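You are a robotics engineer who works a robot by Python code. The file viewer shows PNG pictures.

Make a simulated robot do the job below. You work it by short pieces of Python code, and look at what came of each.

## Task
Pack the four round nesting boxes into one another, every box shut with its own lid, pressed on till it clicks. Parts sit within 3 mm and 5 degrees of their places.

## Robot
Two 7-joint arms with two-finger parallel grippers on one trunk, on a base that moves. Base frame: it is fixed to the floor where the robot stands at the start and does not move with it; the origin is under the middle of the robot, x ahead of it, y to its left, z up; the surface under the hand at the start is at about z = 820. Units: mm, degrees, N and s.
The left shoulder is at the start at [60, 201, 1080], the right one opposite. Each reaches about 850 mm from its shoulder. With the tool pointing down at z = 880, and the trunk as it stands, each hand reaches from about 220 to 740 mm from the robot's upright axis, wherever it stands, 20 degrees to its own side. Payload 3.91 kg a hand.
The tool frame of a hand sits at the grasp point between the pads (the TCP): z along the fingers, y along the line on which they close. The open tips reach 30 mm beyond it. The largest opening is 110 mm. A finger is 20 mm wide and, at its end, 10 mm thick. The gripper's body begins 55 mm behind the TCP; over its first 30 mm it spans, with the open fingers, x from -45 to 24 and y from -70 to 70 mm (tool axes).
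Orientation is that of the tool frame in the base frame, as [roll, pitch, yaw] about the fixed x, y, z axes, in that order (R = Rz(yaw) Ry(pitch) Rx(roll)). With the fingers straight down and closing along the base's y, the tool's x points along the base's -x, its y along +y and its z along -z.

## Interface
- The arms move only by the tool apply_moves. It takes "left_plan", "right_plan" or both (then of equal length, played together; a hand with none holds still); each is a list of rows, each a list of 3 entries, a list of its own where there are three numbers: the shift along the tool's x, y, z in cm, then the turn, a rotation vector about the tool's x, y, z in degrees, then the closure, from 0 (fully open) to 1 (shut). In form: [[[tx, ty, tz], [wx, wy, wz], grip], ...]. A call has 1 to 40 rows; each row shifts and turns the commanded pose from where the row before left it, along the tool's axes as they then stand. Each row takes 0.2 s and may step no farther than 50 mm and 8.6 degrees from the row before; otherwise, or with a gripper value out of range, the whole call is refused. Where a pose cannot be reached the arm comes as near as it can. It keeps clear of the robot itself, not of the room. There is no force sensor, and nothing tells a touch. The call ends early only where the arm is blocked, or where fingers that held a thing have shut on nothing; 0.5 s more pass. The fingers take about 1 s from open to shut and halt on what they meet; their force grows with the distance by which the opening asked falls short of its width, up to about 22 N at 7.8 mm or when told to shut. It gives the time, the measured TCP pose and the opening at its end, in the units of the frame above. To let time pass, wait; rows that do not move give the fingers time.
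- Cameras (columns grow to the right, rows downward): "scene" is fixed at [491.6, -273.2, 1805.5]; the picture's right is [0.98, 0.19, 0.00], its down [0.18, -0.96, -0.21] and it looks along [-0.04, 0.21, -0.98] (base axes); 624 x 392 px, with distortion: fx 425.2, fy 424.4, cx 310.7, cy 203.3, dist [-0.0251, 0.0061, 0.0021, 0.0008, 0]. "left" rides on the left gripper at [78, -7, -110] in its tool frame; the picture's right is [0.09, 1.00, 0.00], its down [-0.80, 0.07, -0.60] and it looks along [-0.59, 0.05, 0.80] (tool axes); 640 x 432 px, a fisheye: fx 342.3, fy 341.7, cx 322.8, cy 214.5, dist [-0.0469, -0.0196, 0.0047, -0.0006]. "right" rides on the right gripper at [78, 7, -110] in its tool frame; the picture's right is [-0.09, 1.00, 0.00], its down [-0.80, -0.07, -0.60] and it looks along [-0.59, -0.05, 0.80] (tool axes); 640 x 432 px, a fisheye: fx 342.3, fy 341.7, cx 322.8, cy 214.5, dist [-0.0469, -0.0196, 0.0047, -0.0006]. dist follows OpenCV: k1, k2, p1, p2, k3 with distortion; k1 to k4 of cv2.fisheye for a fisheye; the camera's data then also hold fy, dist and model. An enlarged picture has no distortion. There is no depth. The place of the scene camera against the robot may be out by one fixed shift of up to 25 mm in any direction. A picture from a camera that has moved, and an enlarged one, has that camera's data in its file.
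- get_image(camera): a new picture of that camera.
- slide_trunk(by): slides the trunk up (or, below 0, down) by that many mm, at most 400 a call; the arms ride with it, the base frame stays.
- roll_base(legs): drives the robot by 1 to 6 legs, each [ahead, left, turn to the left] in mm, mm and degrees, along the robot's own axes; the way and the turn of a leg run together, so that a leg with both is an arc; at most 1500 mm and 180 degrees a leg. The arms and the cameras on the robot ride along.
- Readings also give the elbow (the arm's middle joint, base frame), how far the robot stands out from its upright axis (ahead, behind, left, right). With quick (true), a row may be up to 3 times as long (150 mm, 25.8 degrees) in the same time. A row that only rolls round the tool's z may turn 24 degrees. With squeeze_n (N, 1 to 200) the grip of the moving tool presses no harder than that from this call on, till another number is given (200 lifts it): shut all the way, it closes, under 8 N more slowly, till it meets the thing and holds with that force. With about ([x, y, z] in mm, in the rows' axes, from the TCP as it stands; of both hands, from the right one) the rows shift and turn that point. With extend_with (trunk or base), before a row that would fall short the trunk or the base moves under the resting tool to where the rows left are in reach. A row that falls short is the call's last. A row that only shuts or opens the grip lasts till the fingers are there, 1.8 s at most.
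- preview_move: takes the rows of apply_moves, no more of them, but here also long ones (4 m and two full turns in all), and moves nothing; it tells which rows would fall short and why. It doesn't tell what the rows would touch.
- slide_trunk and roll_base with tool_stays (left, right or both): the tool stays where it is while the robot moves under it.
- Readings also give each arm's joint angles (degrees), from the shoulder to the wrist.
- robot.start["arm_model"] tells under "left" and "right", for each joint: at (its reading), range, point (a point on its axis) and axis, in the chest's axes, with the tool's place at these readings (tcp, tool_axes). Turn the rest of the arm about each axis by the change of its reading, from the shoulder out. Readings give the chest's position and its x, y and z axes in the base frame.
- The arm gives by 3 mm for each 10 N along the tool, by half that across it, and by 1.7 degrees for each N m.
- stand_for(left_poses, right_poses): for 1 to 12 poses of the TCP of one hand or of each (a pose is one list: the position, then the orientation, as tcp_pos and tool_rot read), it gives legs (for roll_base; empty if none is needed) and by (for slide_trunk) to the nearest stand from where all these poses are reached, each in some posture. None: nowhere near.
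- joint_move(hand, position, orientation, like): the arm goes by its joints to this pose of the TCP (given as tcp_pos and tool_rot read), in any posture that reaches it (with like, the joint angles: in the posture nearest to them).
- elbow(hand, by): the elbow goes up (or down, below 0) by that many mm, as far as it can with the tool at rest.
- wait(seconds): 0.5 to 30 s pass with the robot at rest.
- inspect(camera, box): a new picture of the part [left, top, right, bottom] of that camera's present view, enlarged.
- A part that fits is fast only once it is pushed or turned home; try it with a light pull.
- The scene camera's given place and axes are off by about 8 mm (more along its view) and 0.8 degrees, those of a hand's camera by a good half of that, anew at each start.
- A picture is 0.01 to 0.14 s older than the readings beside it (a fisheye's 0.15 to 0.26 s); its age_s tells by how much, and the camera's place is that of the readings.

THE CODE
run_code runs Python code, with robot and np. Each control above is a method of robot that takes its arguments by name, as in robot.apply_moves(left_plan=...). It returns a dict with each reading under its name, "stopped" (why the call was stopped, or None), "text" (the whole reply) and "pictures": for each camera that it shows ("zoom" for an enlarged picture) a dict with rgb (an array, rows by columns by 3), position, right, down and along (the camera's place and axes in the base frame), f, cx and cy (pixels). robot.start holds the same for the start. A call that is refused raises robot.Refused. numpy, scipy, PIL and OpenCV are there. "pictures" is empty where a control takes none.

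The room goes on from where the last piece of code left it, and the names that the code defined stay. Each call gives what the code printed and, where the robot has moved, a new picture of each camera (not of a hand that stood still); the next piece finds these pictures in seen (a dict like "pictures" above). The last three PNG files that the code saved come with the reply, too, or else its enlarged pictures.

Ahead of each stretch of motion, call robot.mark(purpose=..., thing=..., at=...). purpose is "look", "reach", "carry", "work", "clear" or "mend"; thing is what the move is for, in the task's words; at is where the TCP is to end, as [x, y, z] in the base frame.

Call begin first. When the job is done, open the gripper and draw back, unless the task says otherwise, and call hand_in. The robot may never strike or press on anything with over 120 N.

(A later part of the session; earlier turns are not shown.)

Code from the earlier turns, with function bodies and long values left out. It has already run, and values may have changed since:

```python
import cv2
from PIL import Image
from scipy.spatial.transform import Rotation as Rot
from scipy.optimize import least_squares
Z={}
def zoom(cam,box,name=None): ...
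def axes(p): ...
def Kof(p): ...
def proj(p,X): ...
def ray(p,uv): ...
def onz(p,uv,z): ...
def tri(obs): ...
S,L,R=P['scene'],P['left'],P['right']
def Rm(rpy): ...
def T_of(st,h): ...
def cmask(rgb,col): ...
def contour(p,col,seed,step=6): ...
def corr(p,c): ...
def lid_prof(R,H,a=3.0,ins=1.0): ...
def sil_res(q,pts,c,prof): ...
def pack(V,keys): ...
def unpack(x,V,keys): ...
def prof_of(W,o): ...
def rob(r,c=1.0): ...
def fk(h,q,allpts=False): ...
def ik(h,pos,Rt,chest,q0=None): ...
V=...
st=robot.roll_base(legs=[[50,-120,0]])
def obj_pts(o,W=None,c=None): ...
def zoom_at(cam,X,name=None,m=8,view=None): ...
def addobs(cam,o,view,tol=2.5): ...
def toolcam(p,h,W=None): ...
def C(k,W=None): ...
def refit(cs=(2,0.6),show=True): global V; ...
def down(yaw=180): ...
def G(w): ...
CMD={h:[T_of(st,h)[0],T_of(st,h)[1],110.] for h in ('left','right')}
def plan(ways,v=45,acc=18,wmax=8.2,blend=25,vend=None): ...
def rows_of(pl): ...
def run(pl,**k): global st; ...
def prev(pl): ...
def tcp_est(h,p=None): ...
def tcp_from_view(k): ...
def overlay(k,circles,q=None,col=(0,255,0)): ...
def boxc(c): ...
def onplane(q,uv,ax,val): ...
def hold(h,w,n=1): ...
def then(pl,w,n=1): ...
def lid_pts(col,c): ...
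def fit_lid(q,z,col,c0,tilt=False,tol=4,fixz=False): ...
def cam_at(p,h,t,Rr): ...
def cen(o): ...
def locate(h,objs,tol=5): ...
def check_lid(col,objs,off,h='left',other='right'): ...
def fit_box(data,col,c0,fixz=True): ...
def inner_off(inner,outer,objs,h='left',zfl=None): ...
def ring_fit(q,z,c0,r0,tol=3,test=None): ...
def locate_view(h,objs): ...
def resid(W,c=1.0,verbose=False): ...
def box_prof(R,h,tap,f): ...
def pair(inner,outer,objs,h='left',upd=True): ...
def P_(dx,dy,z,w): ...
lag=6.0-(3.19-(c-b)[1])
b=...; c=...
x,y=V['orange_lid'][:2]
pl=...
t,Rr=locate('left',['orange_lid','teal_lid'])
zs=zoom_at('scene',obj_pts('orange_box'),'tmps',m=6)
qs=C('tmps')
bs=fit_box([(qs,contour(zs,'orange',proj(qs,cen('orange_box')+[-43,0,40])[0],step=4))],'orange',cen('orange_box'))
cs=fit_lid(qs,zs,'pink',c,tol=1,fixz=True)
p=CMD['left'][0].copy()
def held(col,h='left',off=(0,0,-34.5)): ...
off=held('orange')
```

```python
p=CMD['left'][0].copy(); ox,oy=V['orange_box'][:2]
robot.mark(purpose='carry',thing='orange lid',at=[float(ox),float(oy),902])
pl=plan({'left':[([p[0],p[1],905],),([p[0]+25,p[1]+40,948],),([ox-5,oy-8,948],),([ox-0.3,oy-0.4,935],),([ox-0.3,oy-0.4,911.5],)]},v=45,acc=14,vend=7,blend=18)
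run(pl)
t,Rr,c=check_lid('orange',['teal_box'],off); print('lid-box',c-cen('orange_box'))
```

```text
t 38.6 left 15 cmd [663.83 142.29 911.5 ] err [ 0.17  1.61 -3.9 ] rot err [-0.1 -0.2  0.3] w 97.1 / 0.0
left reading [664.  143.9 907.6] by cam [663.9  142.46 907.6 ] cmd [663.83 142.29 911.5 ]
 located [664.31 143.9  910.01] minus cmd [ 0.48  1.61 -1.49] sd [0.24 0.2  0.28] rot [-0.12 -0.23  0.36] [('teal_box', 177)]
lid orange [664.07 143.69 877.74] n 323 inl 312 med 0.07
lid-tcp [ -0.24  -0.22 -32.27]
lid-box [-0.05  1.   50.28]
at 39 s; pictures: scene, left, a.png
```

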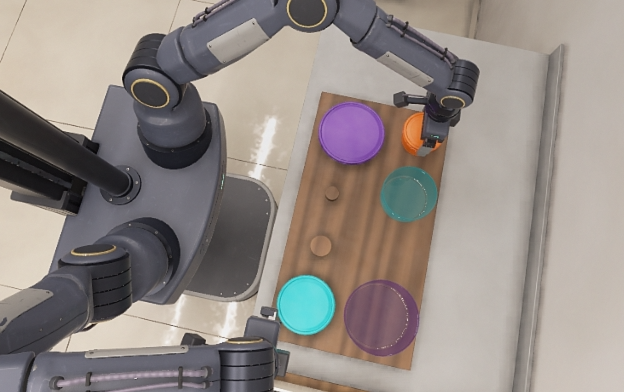

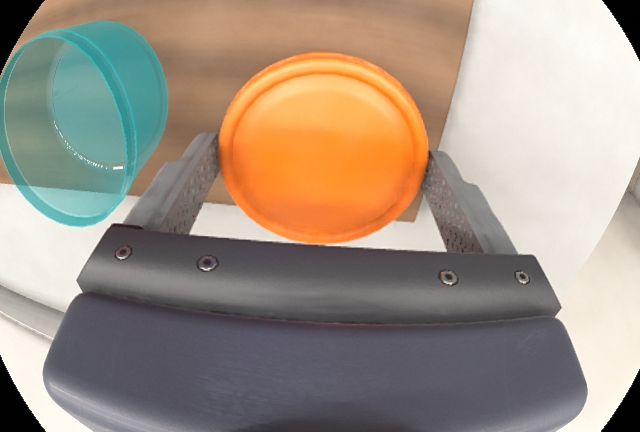

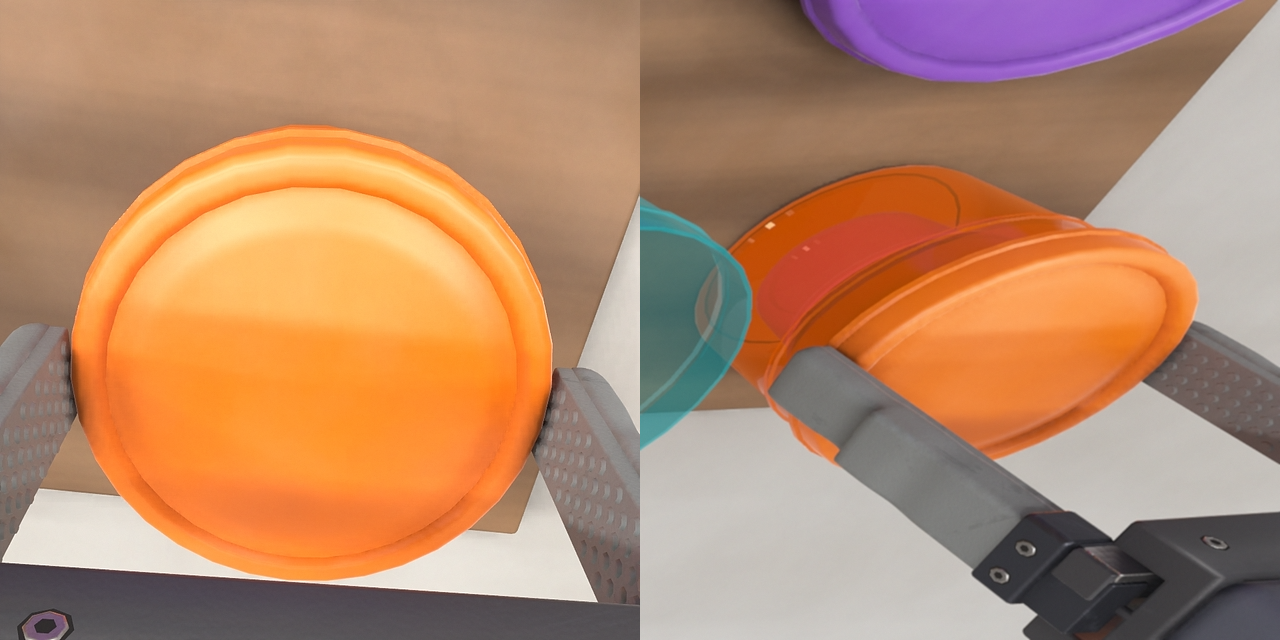

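```python
p=CMD['left'][0].copy()
robot.mark(purpose='work',thing='orange lid',at=[float(ox),float(oy),902])
run({'left':[P_(0,-1.3,p[2]-dz,0) for dz in (1,4,8,12.5,17,20)]})
t,Rr,c=check_lid('orange',['teal_box'],off); print('lid-box',c-cen('orange_box'),'seat expected',V['orange_box'][3]-7)
```

```text
t 40.2 left 6 cmd [663.83 140.99 891.5 ] err [1.57 1.61 7.6 ] rot err [-0.1 -0.4  0.5] w 97.6 / 0.0
left reading [665.4 142.6 899.1] by cam [663.82 142.39 899.43] cmd [663.83 140.99 891.5 ]
 located [663.8  141.92 901.51] minus cmd [-0.03  0.94 10.01] sd [0.23 0.2  0.27] rot [-0.08 -0.46  0.53] [('teal_box', 187)]
lid orange [663.61 141.77 869.73] n 328 inl 316 med 0.07
lid-tcp [ -0.19  -0.16 -31.78]
lid-box [-0.52 -0.92 42.26] seat expected 41.890445054518544
at 40 s; pictures: scene, left, a.png
```

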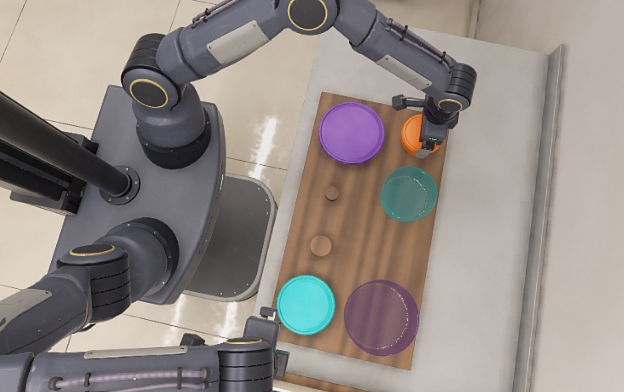

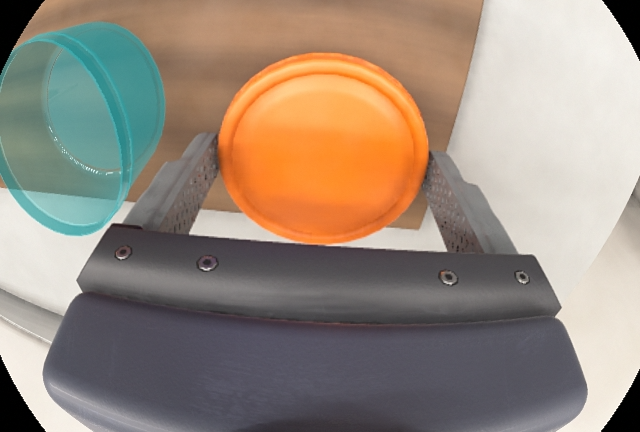

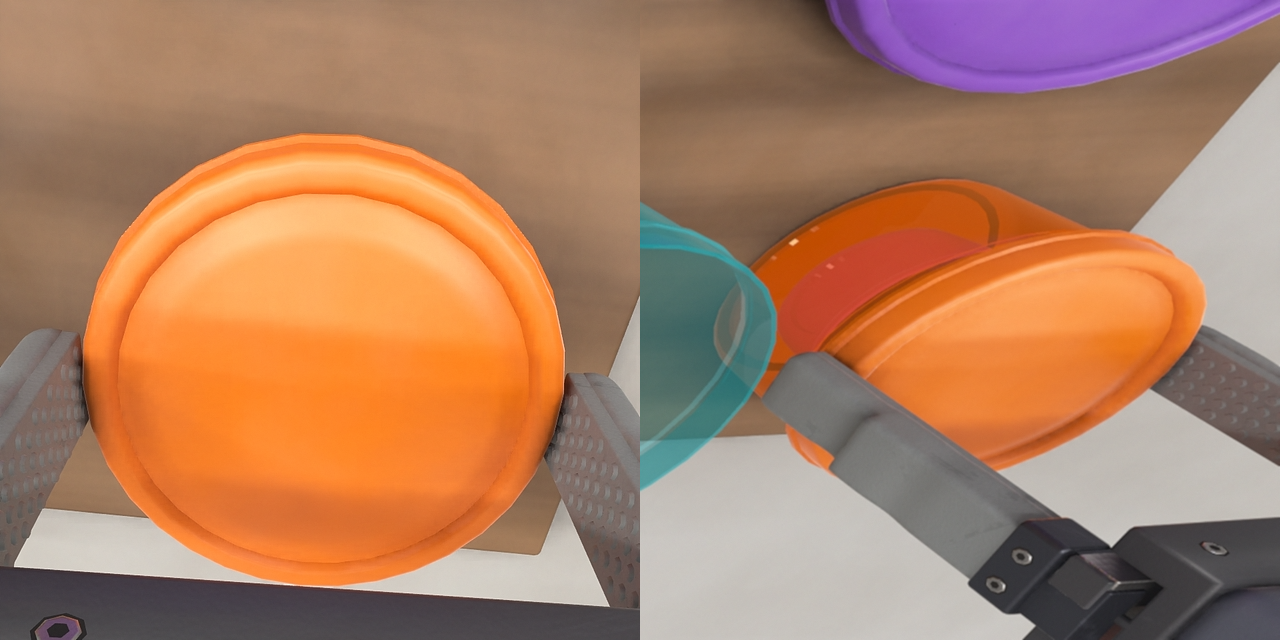

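```python
p=CMD['left'][0].copy()
robot.mark(purpose='work',thing='orange box',at=[float(ox),float(oy),918])
run(plan({'left':[([p[0],p[1]+0.5,920],)]},v=12,acc=8))
t,Rr,c=check_lid('orange',['teal_box'],off); print('lid-box',c-cen('orange_box'))
off=held('orange',off=off); Image.fromarray(np.hstack([Z['hold']['rgb'],Z['hold_o']['rgb']])).save('a.png')
```

```text
t 41.3 left 4 cmd [663.83 141.49 920.  ] err [ 0.67  3.01 -2.9 ] rot err [-0.1 -0.2  0.3] w 97.2 / 0.0
left reading [664.5 144.5 917.1] by cam [664.59 143.1  917.03] cmd [663.83 141.49 920.  ]
 located [663.31 143.79 916.05] minus cmd [-0.51  2.3  -3.95] sd [0.24 0.2  0.27] rot [-0.03 -0.17  0.32] [('teal_box', 173)]
lid orange [662.79 143.66 885.35] n 330 inl 321 med 0.08
lid-tcp [ -0.52  -0.13 -30.7 ]
lid-box [-1.34  0.97 57.89]
lid orange [663.19 141.36 889.34   0.09   0.27] n 309 inl 299 med 0.07
lid rel tcp [ -0.64  -0.13 -30.66]
at 41 s; pictures: scene, left, a.png
```

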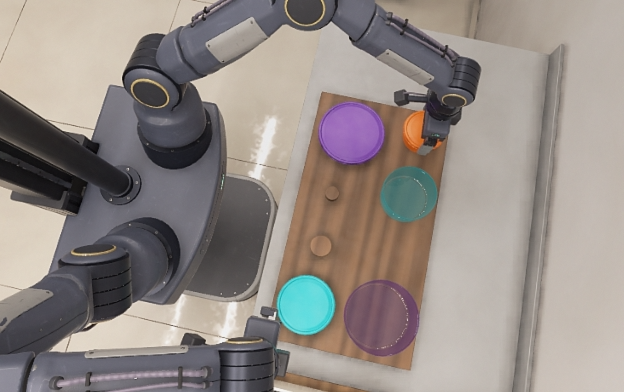

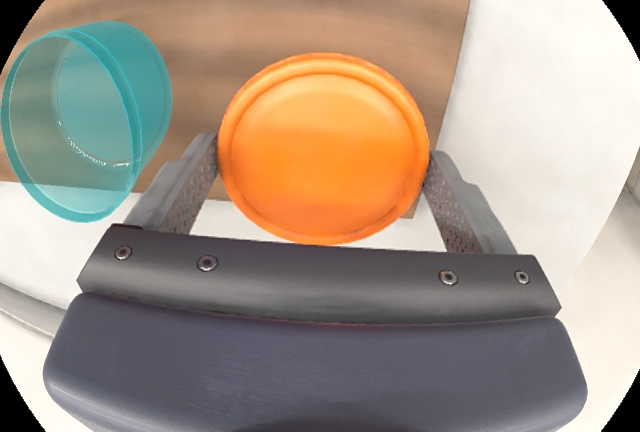

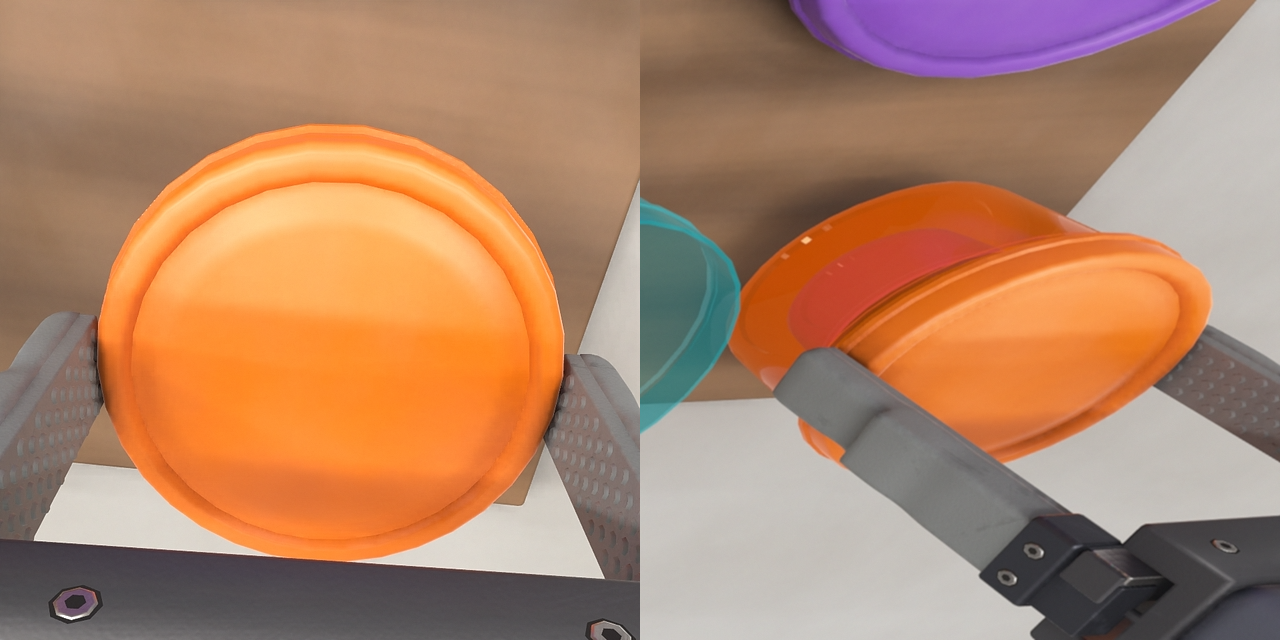

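```python
p=CMD['left'][0].copy(); tx,ty=V['teal_box'][:2]
robot.mark(purpose='carry',thing='orange box',at=[float(tx),float(ty),924])
run(plan({'left':[([p[0],p[1],988],),([tx+0.2,ty,986],),([tx+0.2,ty,933],)]},v=40,acc=12,vend=7,blend=24))
t,Rr,c=check_lid('orange',['teal_box','purple_box','purple_lid'],off); print('lid-box',c-cen('teal_box'),'tips over rim',t[2]-30-V['z0'][0]-V['teal_box'][3])
def box_by(h,t,Rr,col,show='b.png'):
    b0=cen(col+'_box'); z=zoom_at(h,obj_pts(col+'_box'),'tmp',m=12); q=cam_at(z,h,t,Rr)
    d=q['position']-b0; d[2]=0; d/=np.linalg.norm(d)
    pts=contour(z,col,proj(q,b0+d*(V[col+'_box'][2]-1)+[0,0,V[col+'_box'][3]-4])[0],step=4)
    b=fit_box([(q,pts)],col,b0)
    if show: Image.fromarray(overlay('tmp',boxc(col),q)).save(show)
    return b
b=box_by('left',t,Rr,'teal'); print(c-b)
```

```text
t 44.0 left 12 cmd [651.4   -9.55 933.  ] err [ 1.1   1.95 -5.3 ] rot err [-0.1 -0.2  0.3] w 97.2 / 0.0
left reading [652.5  -7.6 927.7] by cam [652.95  -8.74 930.5 ] cmd [651.4   -9.55 933.  ]
 located [652.41  -8.53 931.29] minus cmd [ 1.01  1.03 -1.71] sd [0.1  0.09 0.12] rot [-0.08 -0.1   0.34] [('teal_box', 157), ('purple_box', 132), ('purple_lid', 213)]
lid orange [651.89  -8.69 900.56] n 307 inl 303 med 0.07
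lid-tcp [ -0.52  -0.16 -30.73]
lid-box [ 0.69  0.87 73.1 ] tips over rim 8.738271079691117
box teal [651.27  -9.78 827.47] n 191 inl 188 med 0.10
[ 0.62  1.09 73.1 ]
at 44 s; pictures: scene, left, a.png, b.png
```

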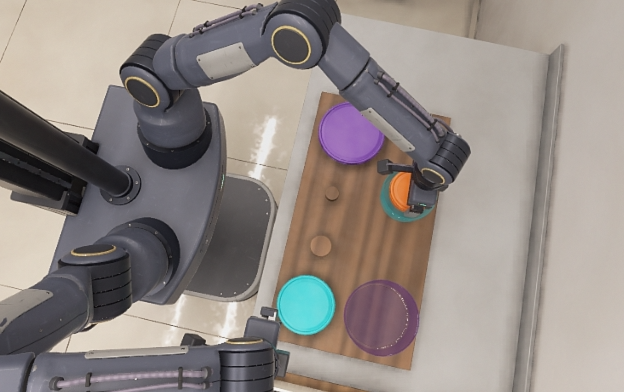

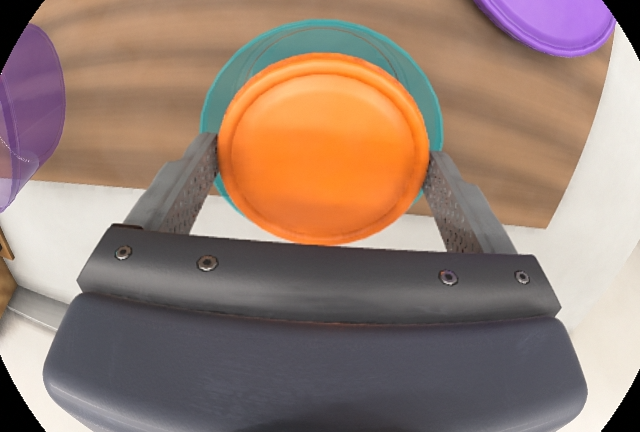

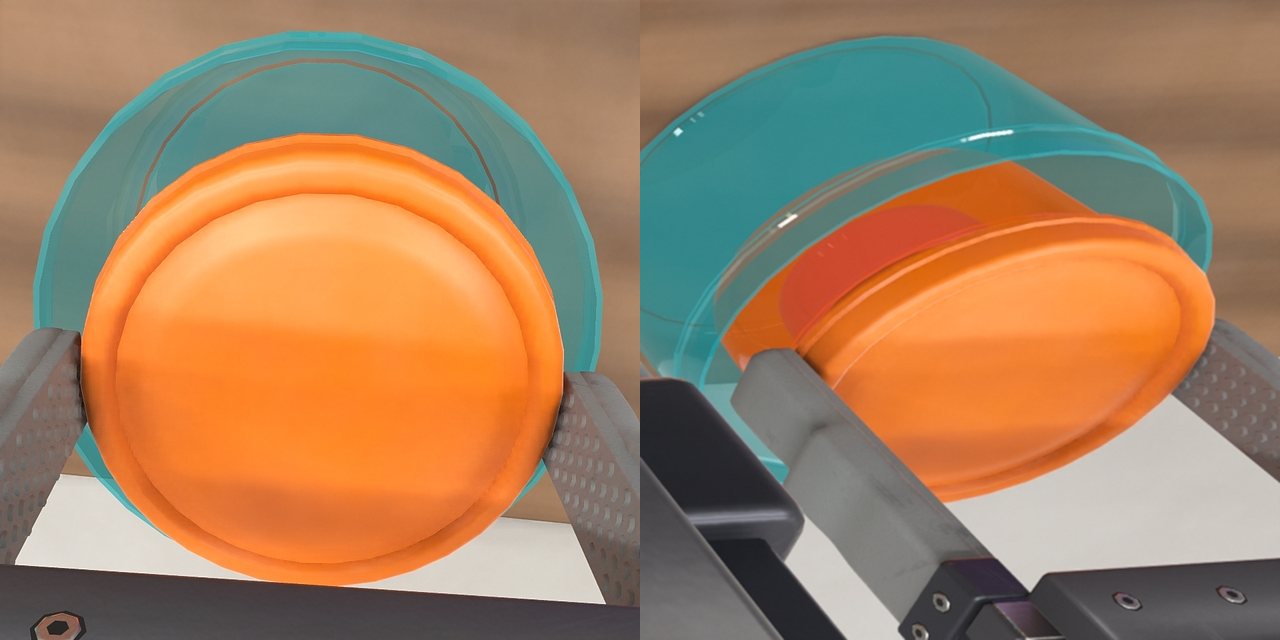

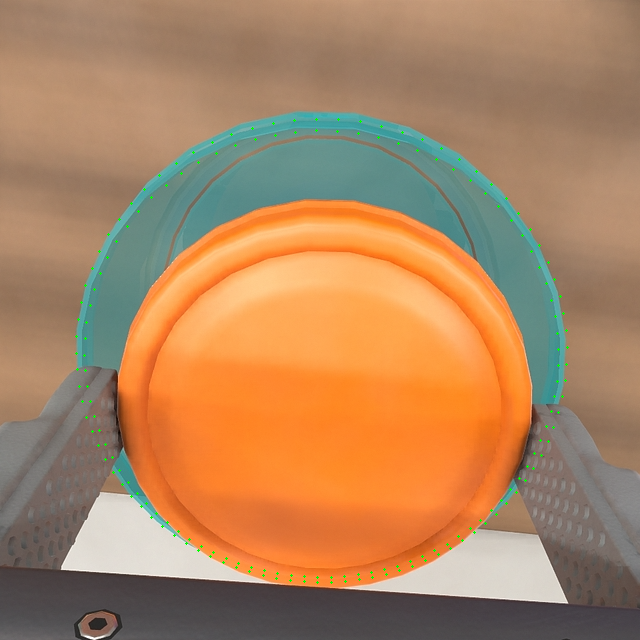

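```python
p=CMD['left'][0].copy()
run({'left':[P_(-0.3,-0.4,p[2]-3,0),P_(-0.6,-0.7,p[2]-6,0)]})
t,Rr,c=check_lid('orange',['teal_box','purple_box','purple_lid'],off); print('lid-box',c-cen('teal_box'),'tips over rim',t[2]-30-V['z0'][0]-V['teal_box'][3])
b=box_by('left',t,Rr,'teal',None); print(c-b)
```

```text
t 44.9 left 2 cmd [650.8  -10.25 927.  ] err [ 2.4   1.45 -3.3 ] rot err [-0.1 -0.2  0.3] w 97.2 / 0.0
left reading [653.2  -8.8 923.7] by cam [652.78  -9.28 924.69] cmd [650.8  -10.25 927.  ]
 located [652.23  -9.02 925.11] minus cmd [ 1.44  1.23 -1.89] sd [0.09 0.09 0.12] rot [-0.08 -0.16  0.36] [('teal_box', 154), ('purple_box', 127), ('purple_lid', 209)]
lid orange [651.74  -9.19 894.44] n 303 inl 300 med 0.07
lid-tcp [ -0.5   -0.17 -30.67]
lid-box [ 0.54  0.37 66.97] tips over rim 2.5564239180234836
box teal [651.24  -9.74 827.47] n 184 inl 184 med 0.09
[ 0.5   0.56 66.97]
at 45 s; pictures: scene, left, a.png
```

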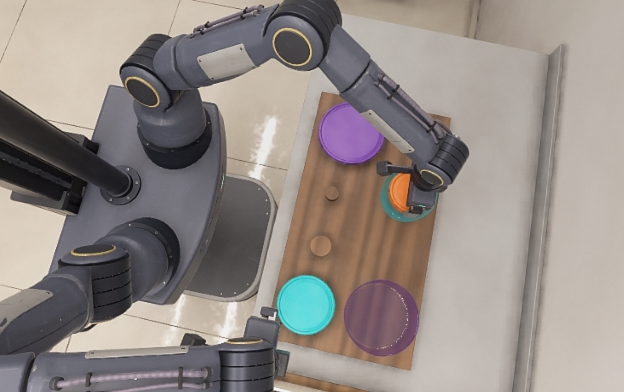

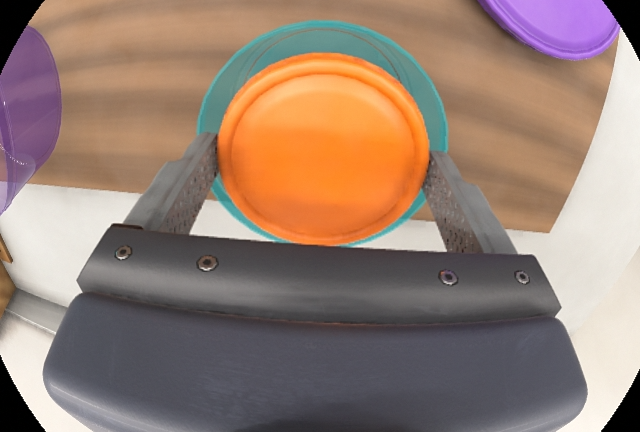

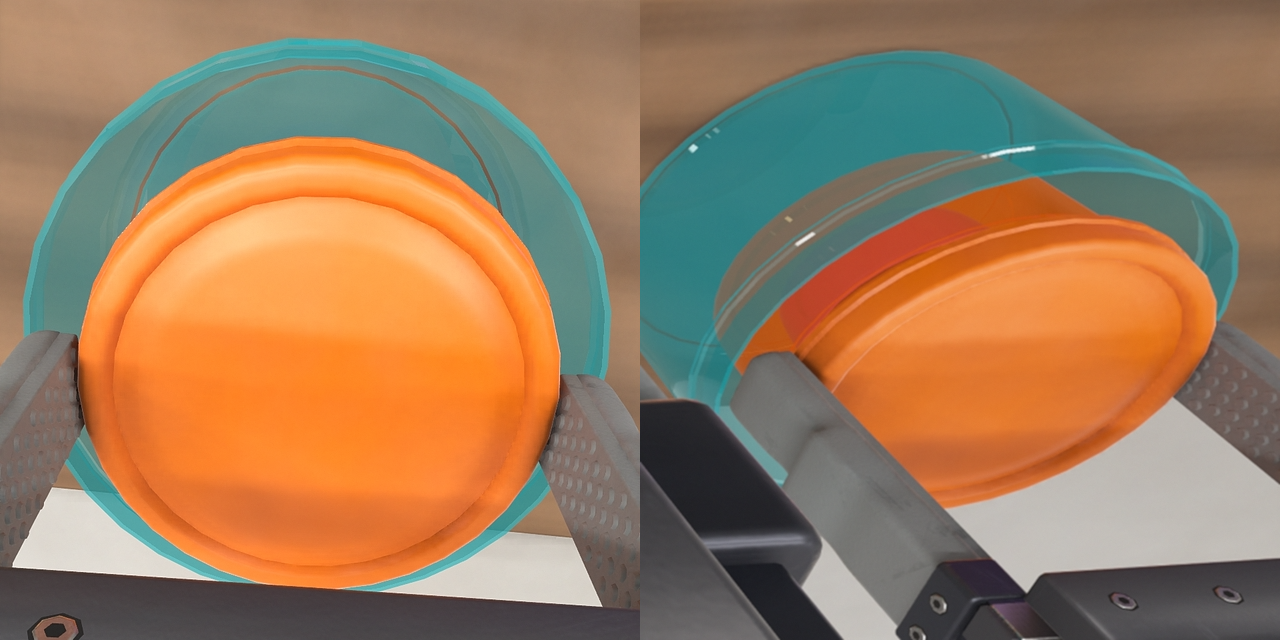

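```python
zb=zoom_at('right',obj_pts('teal_box'),'r_before',m=4); cb=c.copy()
robot.mark(purpose='clear',thing='orange box',at=[float(tx),float(ty),924])
run(hold('left',104))
t,Rr,c,b=pair('orange','teal',['purple_box','purple_lid'])
za=zoom_at('right',obj_pts('teal_box'),'r_after',m=4)
Image.fromarray(np.hstack([zb['rgb'],za['rgb']])).save('b.png')
```

```text
t 45.9 left 1 cmd [650.8  -10.25 927.  ] err [ 2.2   1.55 -3.7 ] rot err [ 0.  -0.2  0.3] w 104.1 / 104.0
left reading [653.   -8.7 923.3] by cam [652.65  -9.19 924.28] cmd [650.8  -10.25 927.  ]
 located [652.21  -9.66 925.34] minus cmd [ 1.42  0.59 -1.66] sd [0.13 0.12 0.13] rot [-0.01 -0.08  0.34] [('purple_box', 128), ('purple_lid', 210)]
box teal [651.24 -10.04 827.47] n 258 inl 254 med 0.12
lid orange [651.89  -9.86 874.07] n 249 inl 250 med 0.06
inner-outer [ 0.65  0.18 46.6 ] tcp-inner [ 0.32  0.19 51.27]
at 46 s; pictures: scene, left, a.png, b.png
```

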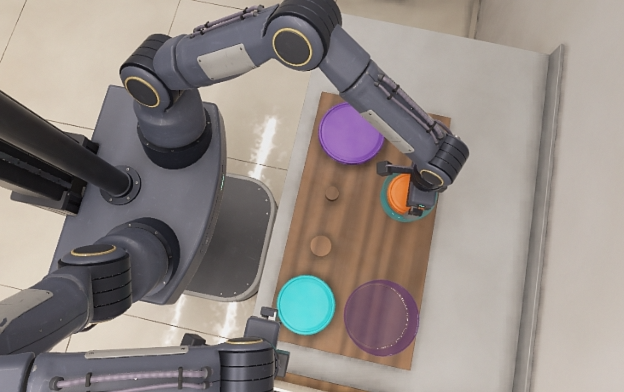

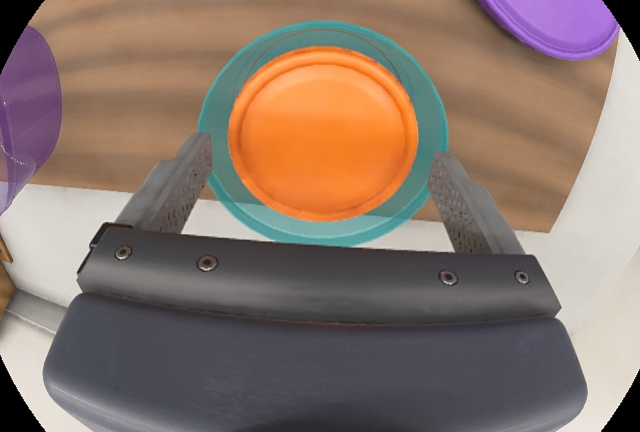

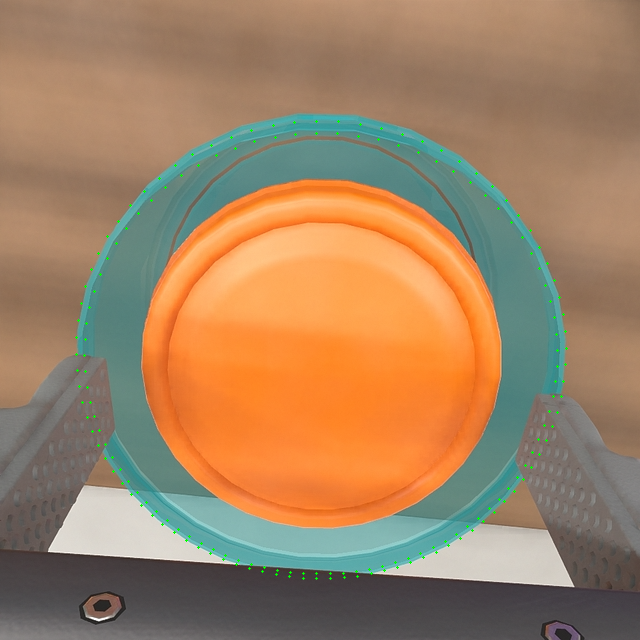

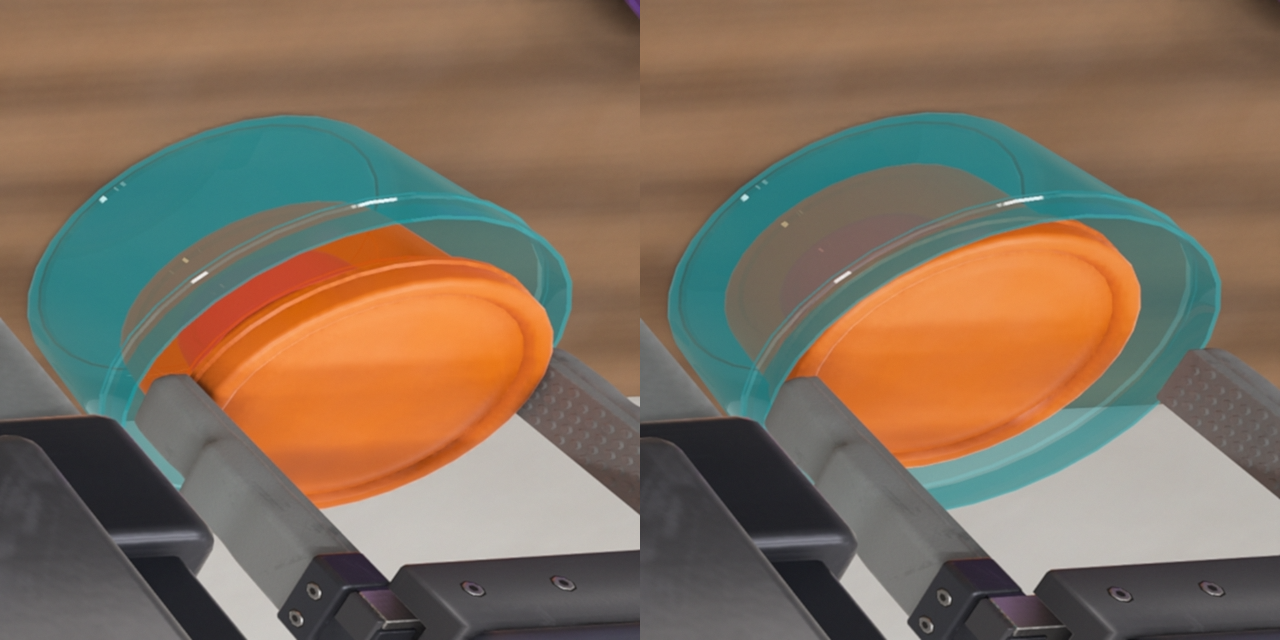

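```python
R1=corr(robot.get_image(camera='right')['pictures']['right'],V['right']); R0=corr(R,V['right'])
print('clip',tri([(R0,(146,213)),(R1,(232,163))]),'corner',tri([(R0,(122,132)),(R1,(215,66))]))
CMD['left'][0]=CMD['left'][0]+np.array([1.2,0.8,-1.5]); CMD['left'][1]=Rot.from_rotvec(np.radians([-0.08,-0.22,0.32])).as_matrix()@CMD['left'][1]
CMD['right'][0]=np.array([416.6,-373.8,1094.])
RL,RR=down(90),down(-90); print(RL[:,0],RR[:,0])
WT=56.; DT=10+np.sqrt(65**2-(WT/2)**2)
x,y=V['teal_lid'][:2]; pL=CMD['left'][0]; pR=CMD['right'][0]
pl=plan({'left':[([pL[0]-5,pL[1]-5,958],down(176),100),([x+5,y+DT+16,925],down(96),WT),([x,y+DT+7,897],RL),([x,y+DT+7,876],)],
         'right':[([pR[0]+3,pR[1]-2,pR[2]-8],down(184),105),([x,y-DT-12,930],down(264),WT),([x,y-DT-7,897],RR),([x,y-DT-7,876],)]},v=45,acc=16,vend=9,blend=20)
print(len(pl['left'])); prev(pl)
pl2={h:pl[h]+[[np.array([X_,Y_+sg*(DT-5),Z_]),R_,WT] for X_,Y_,Z_ in [(x,y,875),(x,y,950),(tx,ty,950),(tx,ty,915),(tx,ty,1010),(629,-288,1010),(629,-288,940)]] for h,sg,R_ in (('left',1,RL),('right',-1,RR))}
prev(pl2)
tr,Rrr=locate('right',['teal_lid','purple_box','teal_box'])
q=cam_at(Z['r_after'],'right',tr,Rrr); im=Z['r_after']['rgb'].astype(float); im=np.clip((im-[90,100,80])*5+100,0,255).astype(np.uint8)
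for o,cc in (('orange_box',[c[0],c[1],b[2]+4.8]),('pink_box',[c[0]-0.6,c[1]-1.2,b[2]+10])):
    hull=cv2.convexHull(proj(q,obj_pts(o,c=cc)).astype(np.float32))[:,0]
    for uv in hull: cv2.circle(im,(int(round(uv[0])),int(round(uv[1]))),1,(255,255,255),-1)
Image.fromarray(cv2.resize(im[100:420,:420],None,fx=2.5,fy=2.5)).save('a.png')
```

```text
clip (array([ 478.59, -466.98,  916.75]), [array([0.1, 0.3]), array([-0.2, -0.3])]) corner (array([ 381.09, -468.62,  902.75]), [array([1. , 1.5]), array([-1.1, -1.8])])
[0. 1. 0.] [ 0. -1.  0.]
16
every row is in reach
every row is in reach
right reading [ 416.  -374.6 1093.3] by cam [ 417.54 -373.98 1093.58] cmd [ 416.6 -373.8 1094. ]
 located [ 416.76 -373.22 1093.59] minus cmd [ 0.16  0.58 -0.41] sd [0.28 0.19 0.31] rot [0.03 0.04 0.01] [('teal_lid', 292), ('purple_box', 137), ('teal_box', 169)]
at 46 s; pictures: scene, a.png
```

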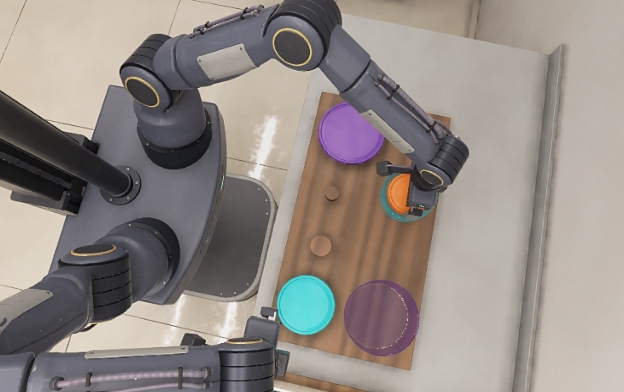

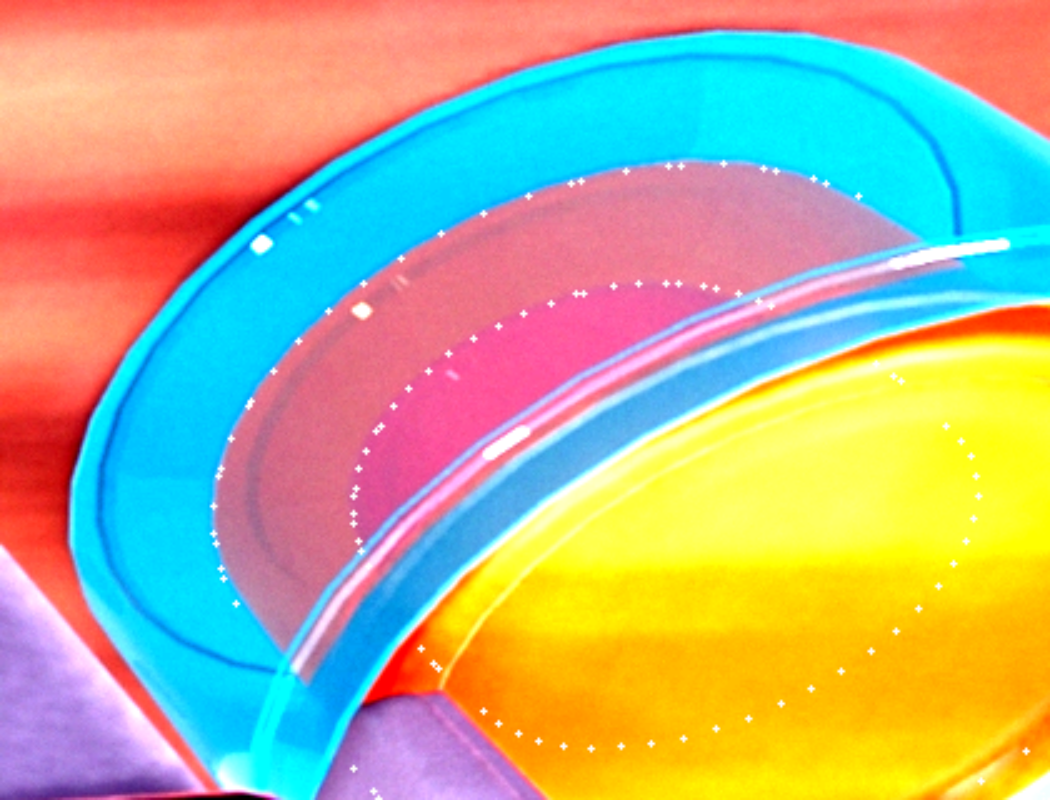

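```python
robot.mark(purpose='reach',thing='teal lid',at=[float(x),float(y-DT),875])
run(pl)
LOC={}
for h in ('left','right'):
    LOC[h]=locate(h,['teal_lid','purple_box']); print(h,'tcp-lid',LOC[h][0]-cen('teal_lid'))
print(DT); print(st['text'])
Image.fromarray(np.hstack([Z['tmp_leftteal_lid']['rgb'],Z['tmp_rightteal_lid']['rgb']])).save('a.png')
```

```text
t 50.1 left 16 cmd [ 469.88 -219.14  876.  ] err [ 1.12  0.84 -1.  ] rot err [-0.1  0.   0. ] w 56.8 / 56.0
t 50.1 right 16 cmd [ 469.88 -370.46  876.  ] err [-0.78  0.26  1.4 ] rot err [0.1 0.1 0. ] w 55.2 / 56.0
left reading [ 471.  -218.3  875. ] by cam [ 469.63 -219.79  876.13] cmd [ 469.88 -219.14  876.  ]
 located [ 471.3  -218.15  875.86] minus cmd [ 1.42  0.99 -0.14] sd [0.17 0.15 0.27] rot [-0.04  0.02 -0.22] [('teal_lid', 48), ('purple_box', 71)]
left tcp-lid [ 1.42 76.65 34.52]
right reading [ 469.1 -370.2  877.4] by cam [ 469.38 -369.48  876.37] cmd [ 469.88 -370.46  876.  ]
 located [ 471.2  -370.02  875.75] minus cmd [ 1.33  0.43 -0.25] sd [0.18 0.18 0.29] rot [0.04 0.13 0.18] [('teal_lid', 32), ('purple_box', 61)]
right tcp-lid [  1.33 -75.23  34.42]
68.66003750424986
t: 50.1
left_tcp_pos: [471.0, -218.3, 875.0]
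left_tool_rot: [180.0, 0.1, 90.0]
left_grip_width: 56.8
left_joint angles: [-25.0, 62.3, 18.8, 88.8, -43.2, 52.1, -20.5]
left_elbow: [379.8, 16.0, 1269.0]
right_tcp_pos: [469.1, -370.2, 877.4]
right_tool_rot: [179.9, 0.1, -90.0]
right_grip_width: 55.2
right_joint angles: [5.8, 34.3, -1.1, 112.5, -34.2, 35.9, -68.4]
right_elbow: [298.6, -438.5, 1334.7]
left joints allow a turn about the tool's z of: [160.0, -260.0]
right joints allow a turn about the tool's z of: [320.0, -120.0]
trunk travel left (down, up): [-524.0, 66.0]
robot x, y, heading: [48.4, -121.0, -0.4]
stands out: [477.0, 287.0, 293.0, 383.0]
chest position: [52.2, -121.6, 1081.1]
chest axes: [[1.0, -0.0031, -0.0021], [0.0031, 1.0, 0.0009], [0.0021, -0.0009, 1.0]]
at 50 s; pictures: scene, right, left, a.png
```

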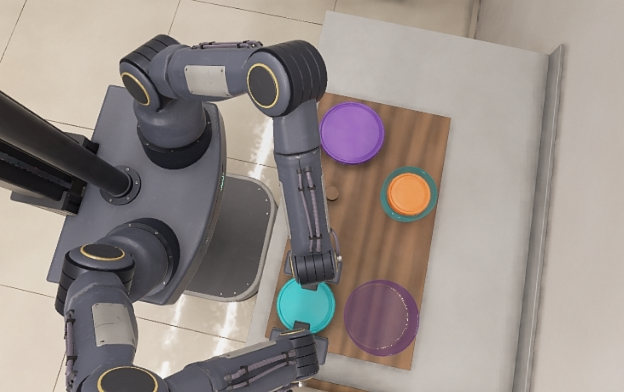

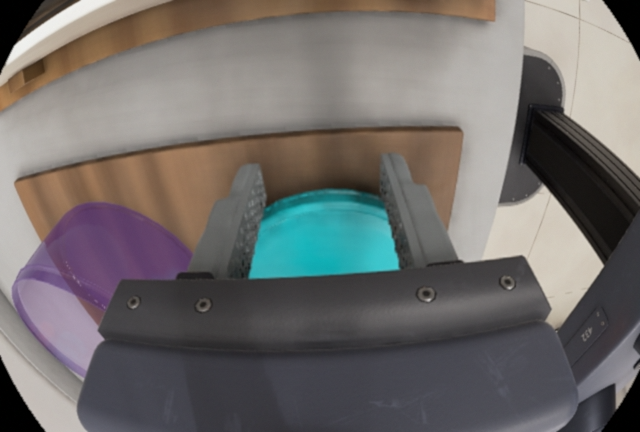

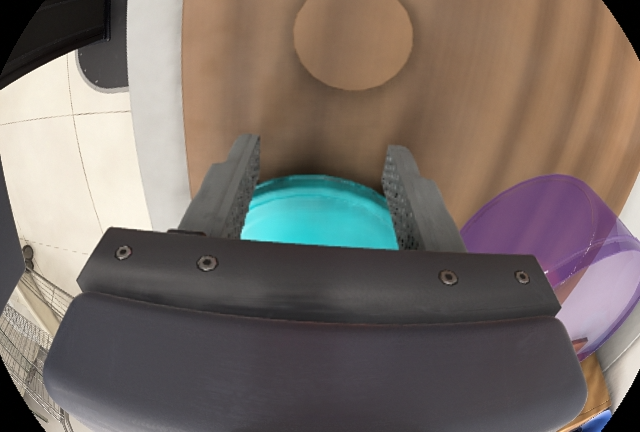

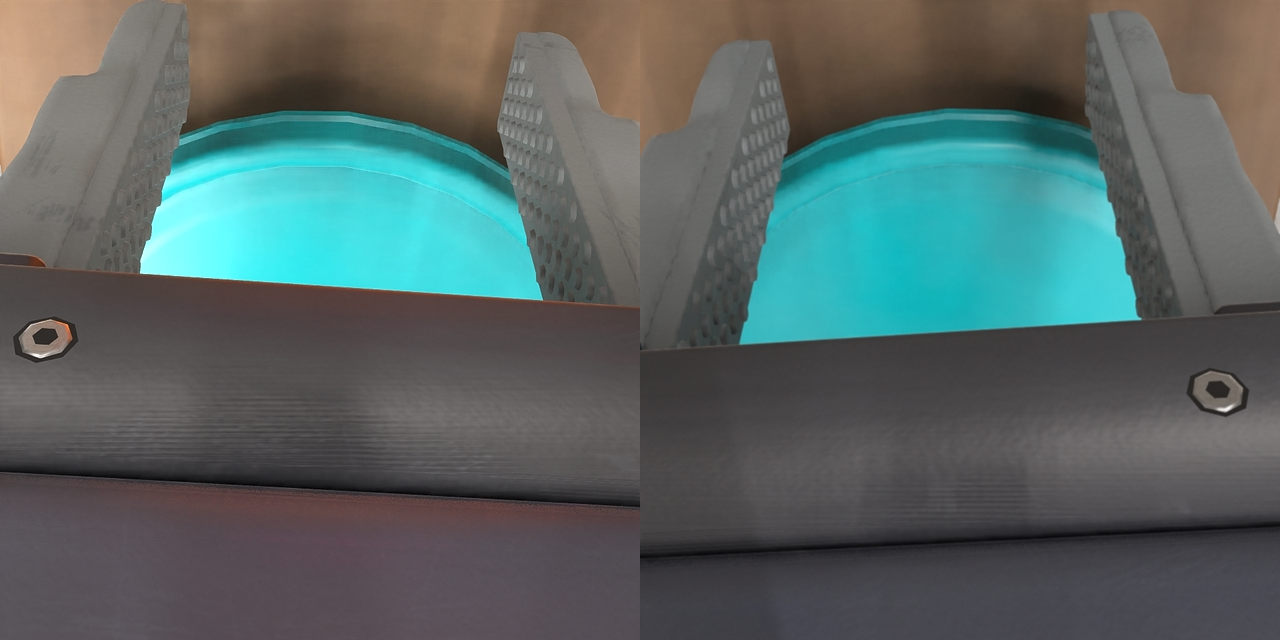

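```python
HS=('left','right')
for h in HS: CMD[h][0]=LOC[h][0].copy()
def two(cx,cy,cz,d,w=None): return {'left':([cx,cy+d,cz],None,w),'right':([cx,cy-d,cz],None,w)}
def ways2(*ts): return {h:[t_[h] for t_ in ts] for h in HS}
run(plan(ways2(two(x+0.3,y,874.4,DT+2),two(x+0.3,y,874.4,DT-4)),v=4,acc=3,blend=1))
def loc2(objs):
    for h in HS: LOC[h]=locate(h,objs if not isinstance(objs,dict) else objs[h])
    m=(LOC['left'][0]+LOC['right'][0])/2; print('mid',m,'L-R',LOC['left'][0]-LOC['right'][0],'cmd L-R',CMD['left'][0]-CMD['right'][0]); return m
m=loc2(['teal_lid','purple_box'])
Image.fromarray(np.hstack([Z['tmp_leftteal_lid']['rgb'],Z['tmp_rightteal_lid']['rgb']])).save('a.png')
zs=zoom_at('scene',obj_pts('teal_lid'),'tmps',m=6); cs=fit_lid(C('tmps'),zs,'teal',cen('teal_lid'),tol=1,fixz=True); print(cs-cen('teal_lid')); Image.fromarray(zs['rgb']).save('b.png')
```

```text
t 51.4 left 5 cmd [ 470.18 -230.14  874.4 ] err [-1.78  1.74 -2.2 ] rot err [0.6 0.2 0.1] w 56.8 / 56.0
t 51.4 right 5 cmd [ 470.18 -359.46  874.4 ] err [-2.18 -2.54  1.3 ] rot err [-0.2  0.2 -0.5] w 55.2 / 56.0
left reading [ 468.4 -228.4  872.2] by cam [ 468.7  -228.91  874.45] cmd [ 470.18 -230.14  874.4 ]
 located [ 469.08 -227.3   874.19] minus cmd [-1.1   2.83 -0.21] sd [0.18 0.14 0.28] rot [ 0.53  0.15 -0.02] [('teal_lid', 53), ('purple_box', 85)]
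right reading [ 468.  -362.   875.7] by cam [ 468.06 -361.49  874.97] cmd [ 470.18 -359.46  874.4 ]
 located [ 469.39 -361.8   874.84] minus cmd [-0.78 -2.35  0.44] sd [0.19 0.17 0.29] rot [-0.2   0.01  0.01] [('teal_lid', 40), ('purple_box', 63)]
mid [ 469.23 -294.55  874.51] L-R [ -0.31 134.5   -0.65] cmd L-R [  0.   129.32   0.  ]
lid teal [ 469.72 -294.2   841.34] n 97 inl 98 med 0.06
[-0.16  0.6   0.  ]
at 51 s; pictures: scene, right, left, a.png, b.png
```

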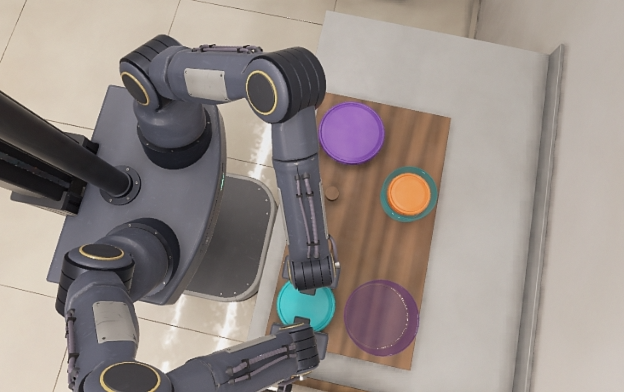

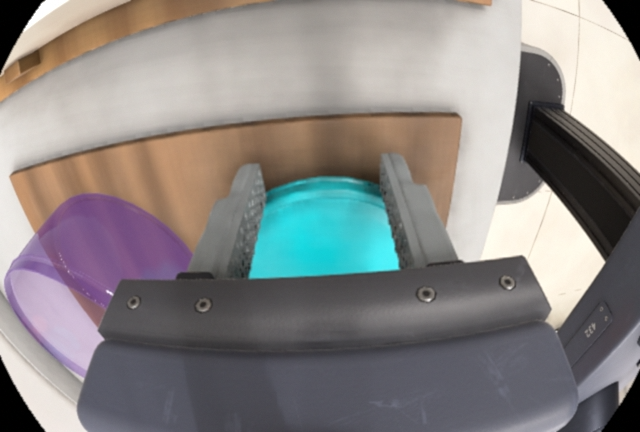

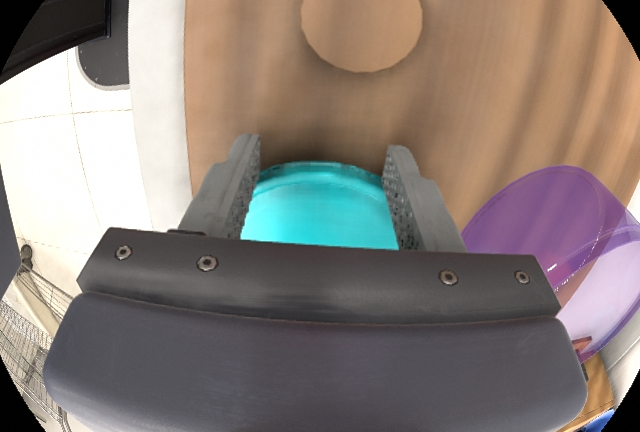

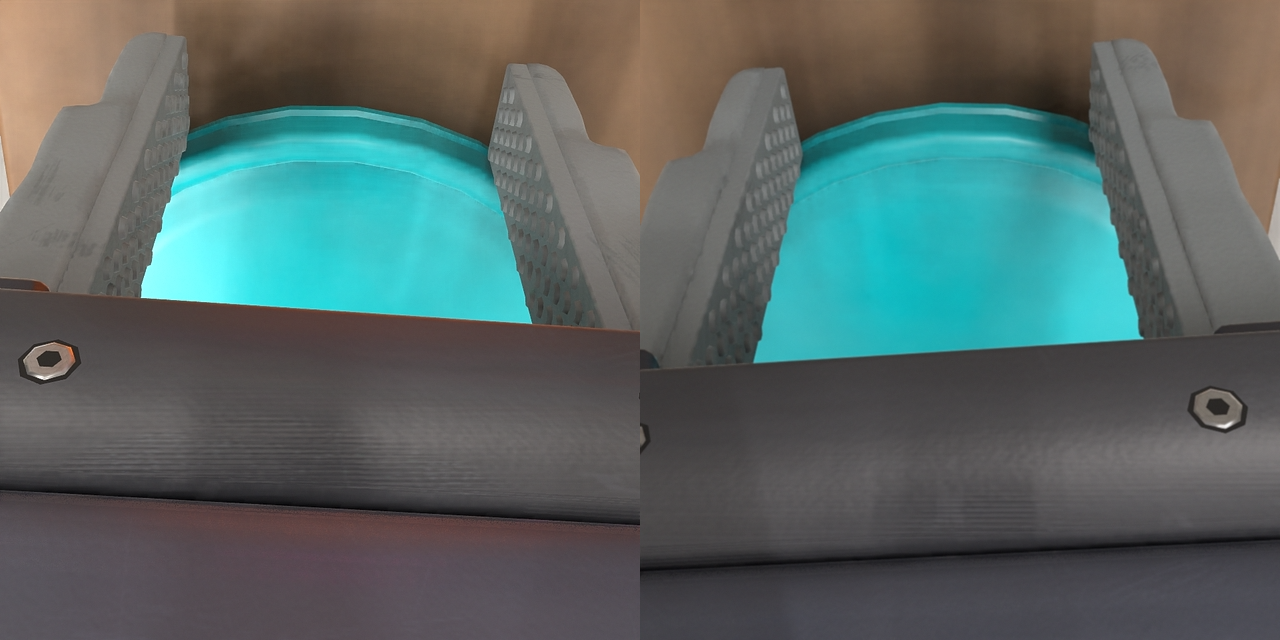

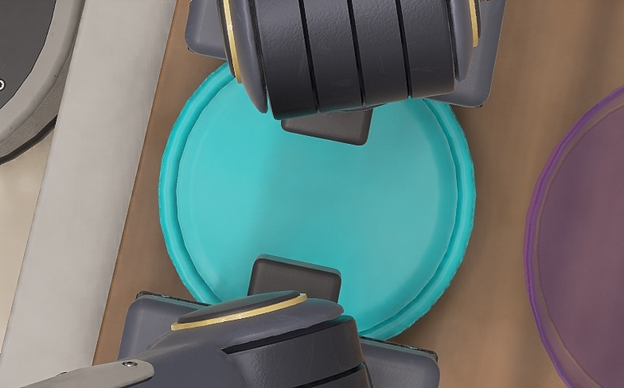

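```python
DH=DT-7
pl=plan(ways2(two(x+0.3,y,874.4,DH)),v=2,acc=3); 
prev({h:pl[h]+[[np.array([X_,Y_+sg*DH,Z_]),R_,WT] for X_,Y_,Z_ in [(x,y,950),(tx,ty,950),(tx,ty,905),(tx,ty,1010),(629,-288,1010),(629,-288,940)]] for h,sg,R_ in (('left',1,RL),('right',-1,RR))})
run(pl)
m=loc2(['teal_lid','purple_box'])
gap=LOC['left'][0][1]-LOC['right'][0][1]
if gap>132:
    robot.mark(purpose='carry',thing='teal lid',at=[float(tx),float(ty-DT),920])
    run(plan(ways2(two(x+0.3,y,900,DH)),v=12,acc=6))
    m=loc2(['purple_box'])
def lid2(col,c0,scene=True,tilt=True):
    pr=prof_of(V,col+'_lid'); data=[]; ims=[]
    for h in HS+(('scene',) if scene else ()):
        z=zoom_at(h,lid_pts(col,c0),'tmp',m=6); q=C('tmp') if h=='scene' else cam_at(z,h,*LOC[h])
        seed=np.array(c0)+[0,0,9] if h=='scene' else (np.array(c0)*0.15+0.85*(LOC[h][0]-[0,0,24]))
        im=np.zeros((640,640,3),np.uint8); r=z['rgb']; im[:r.shape[0],:r.shape[1]]=r
        try:
            pts=contour(z,col,proj(q,seed)[0],step=4); pts=pts[abs(sil_res(q,pts,c0,pr))<3]
            if len(pts)>5: data.append((q,pts))
            for u in pts: cv2.circle(im,(int(round(u[0])),int(round(u[1]))),1,(255,0,0),-1)
        except Exception as e: print(h,e)
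        ims.append(im[:400])
    def f(x,c):
        Rt=Rot.from_rotvec(np.radians([x[3],x[4],0])).as_matrix(); out=[]
        for q,pts in data:
            qq=dict(q); qq['position']=Rt.T@(q['position']-x[:3])+x[:3]; qq['right'],qq['down'],qq['along']=axes(q)@Rt
            out.append(rob(sil_res(qq,pts,x[:3],pr),c))
        return np.concatenate(out+[x[3:]*(0.3 if tilt else 100)])
    x=np.r_[c0,0,0]
    for c in (2,0.3): so=least_squares(f,x,args=(c,)); x=so.x
    print('lid2',x,[len(p) for q,p in data],'med %.2f'%np.median(abs(so.fun)))
    Image.fromarray(np.hstack(ims)).save('a.png'); return x
c=lid2('teal',m-[0,0,33.2]); print(c[:3]-m)
```

```text
every row is in reach
t 52.1 left 3 cmd [ 470.18 -233.14  874.4 ] err [-1.48  4.44 -2.4 ] rot err [1.  0.2 0.3] w 56.8 / 56.0
t 52.1 right 3 cmd [ 470.18 -356.46  874.4 ] err [-1.48 -4.64  0.3 ] rot err [-0.7  0.  -0.8] w 55.3 / 56.0
left reading [ 468.7 -228.7  872. ] by cam [ 468.84 -228.41  872.81] cmd [ 470.18 -233.14  874.4 ]
 located [ 469.3  -227.78  873.72] minus cmd [-0.87  5.35 -0.68] sd [0.2  0.15 0.29] rot [1.06 0.3  0.36] [('teal_lid', 57), ('purple_box', 72)]
right reading [ 468.7 -361.1  874.7] by cam [ 470.38 -361.41  873.47] cmd [ 470.18 -356.46  874.4 ]
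 located [ 470.16 -361.14  875.3 ] minus cmd [-0.02 -4.68  0.9 ] sd [0.25 0.2  0.31] rot [-0.62 -0.15 -0.33] [('teal_lid', 44), ('purple_box', 60)]
mid [ 469.73 -294.46  874.51] L-R [ -0.85 133.36  -1.57] cmd L-R [  0.   123.32   0.  ]
t 53.4 left 5 cmd [ 470.18 -233.14  900.  ] err [-1.88  4.34 -5.6 ] rot err [1.3 0.3 0.2] w 56.8 / 56.0
t 53.4 right 5 cmd [ 470.18 -356.46  900.  ] err [-2.18 -4.94 -0.6 ] rot err [-0.8   0.31 -0.8 ] w 55.7 / 56.0
left reading [ 468.3 -228.8  894.4] by cam [ 467.09 -230.44  896.5 ] cmd [ 470.18 -233.14  900.  ]
 located [ 470.04 -228.89  894.82] minus cmd [-0.14  4.25 -5.18] sd [0.27 0.24 0.35] rot [1.28 0.39 0.27] [('purple_box', 87)]
right reading [ 468.  -361.4  899.4] by cam [ 468.73 -361.93  899.6 ] cmd [ 470.18 -356.46  900.  ]
 located [ 469.6  -360.65  899.36] minus cmd [-0.58 -4.19 -0.64] sd [0.27 0.24 0.36] rot [-0.83  0.3  -0.84] [('purple_box', 79)]
mid [ 469.82 -294.77  897.09] L-R [  0.44 131.76  -4.54] cmd L-R [  0.   123.32   0.  ]
lid2 [ 470.27 -295.04  865.31   -1.34    1.81] [74, 74, 97] med 0.08
[  0.46  -0.27 -31.78]
at 53 s; pictures: scene, right, left, a.png
```

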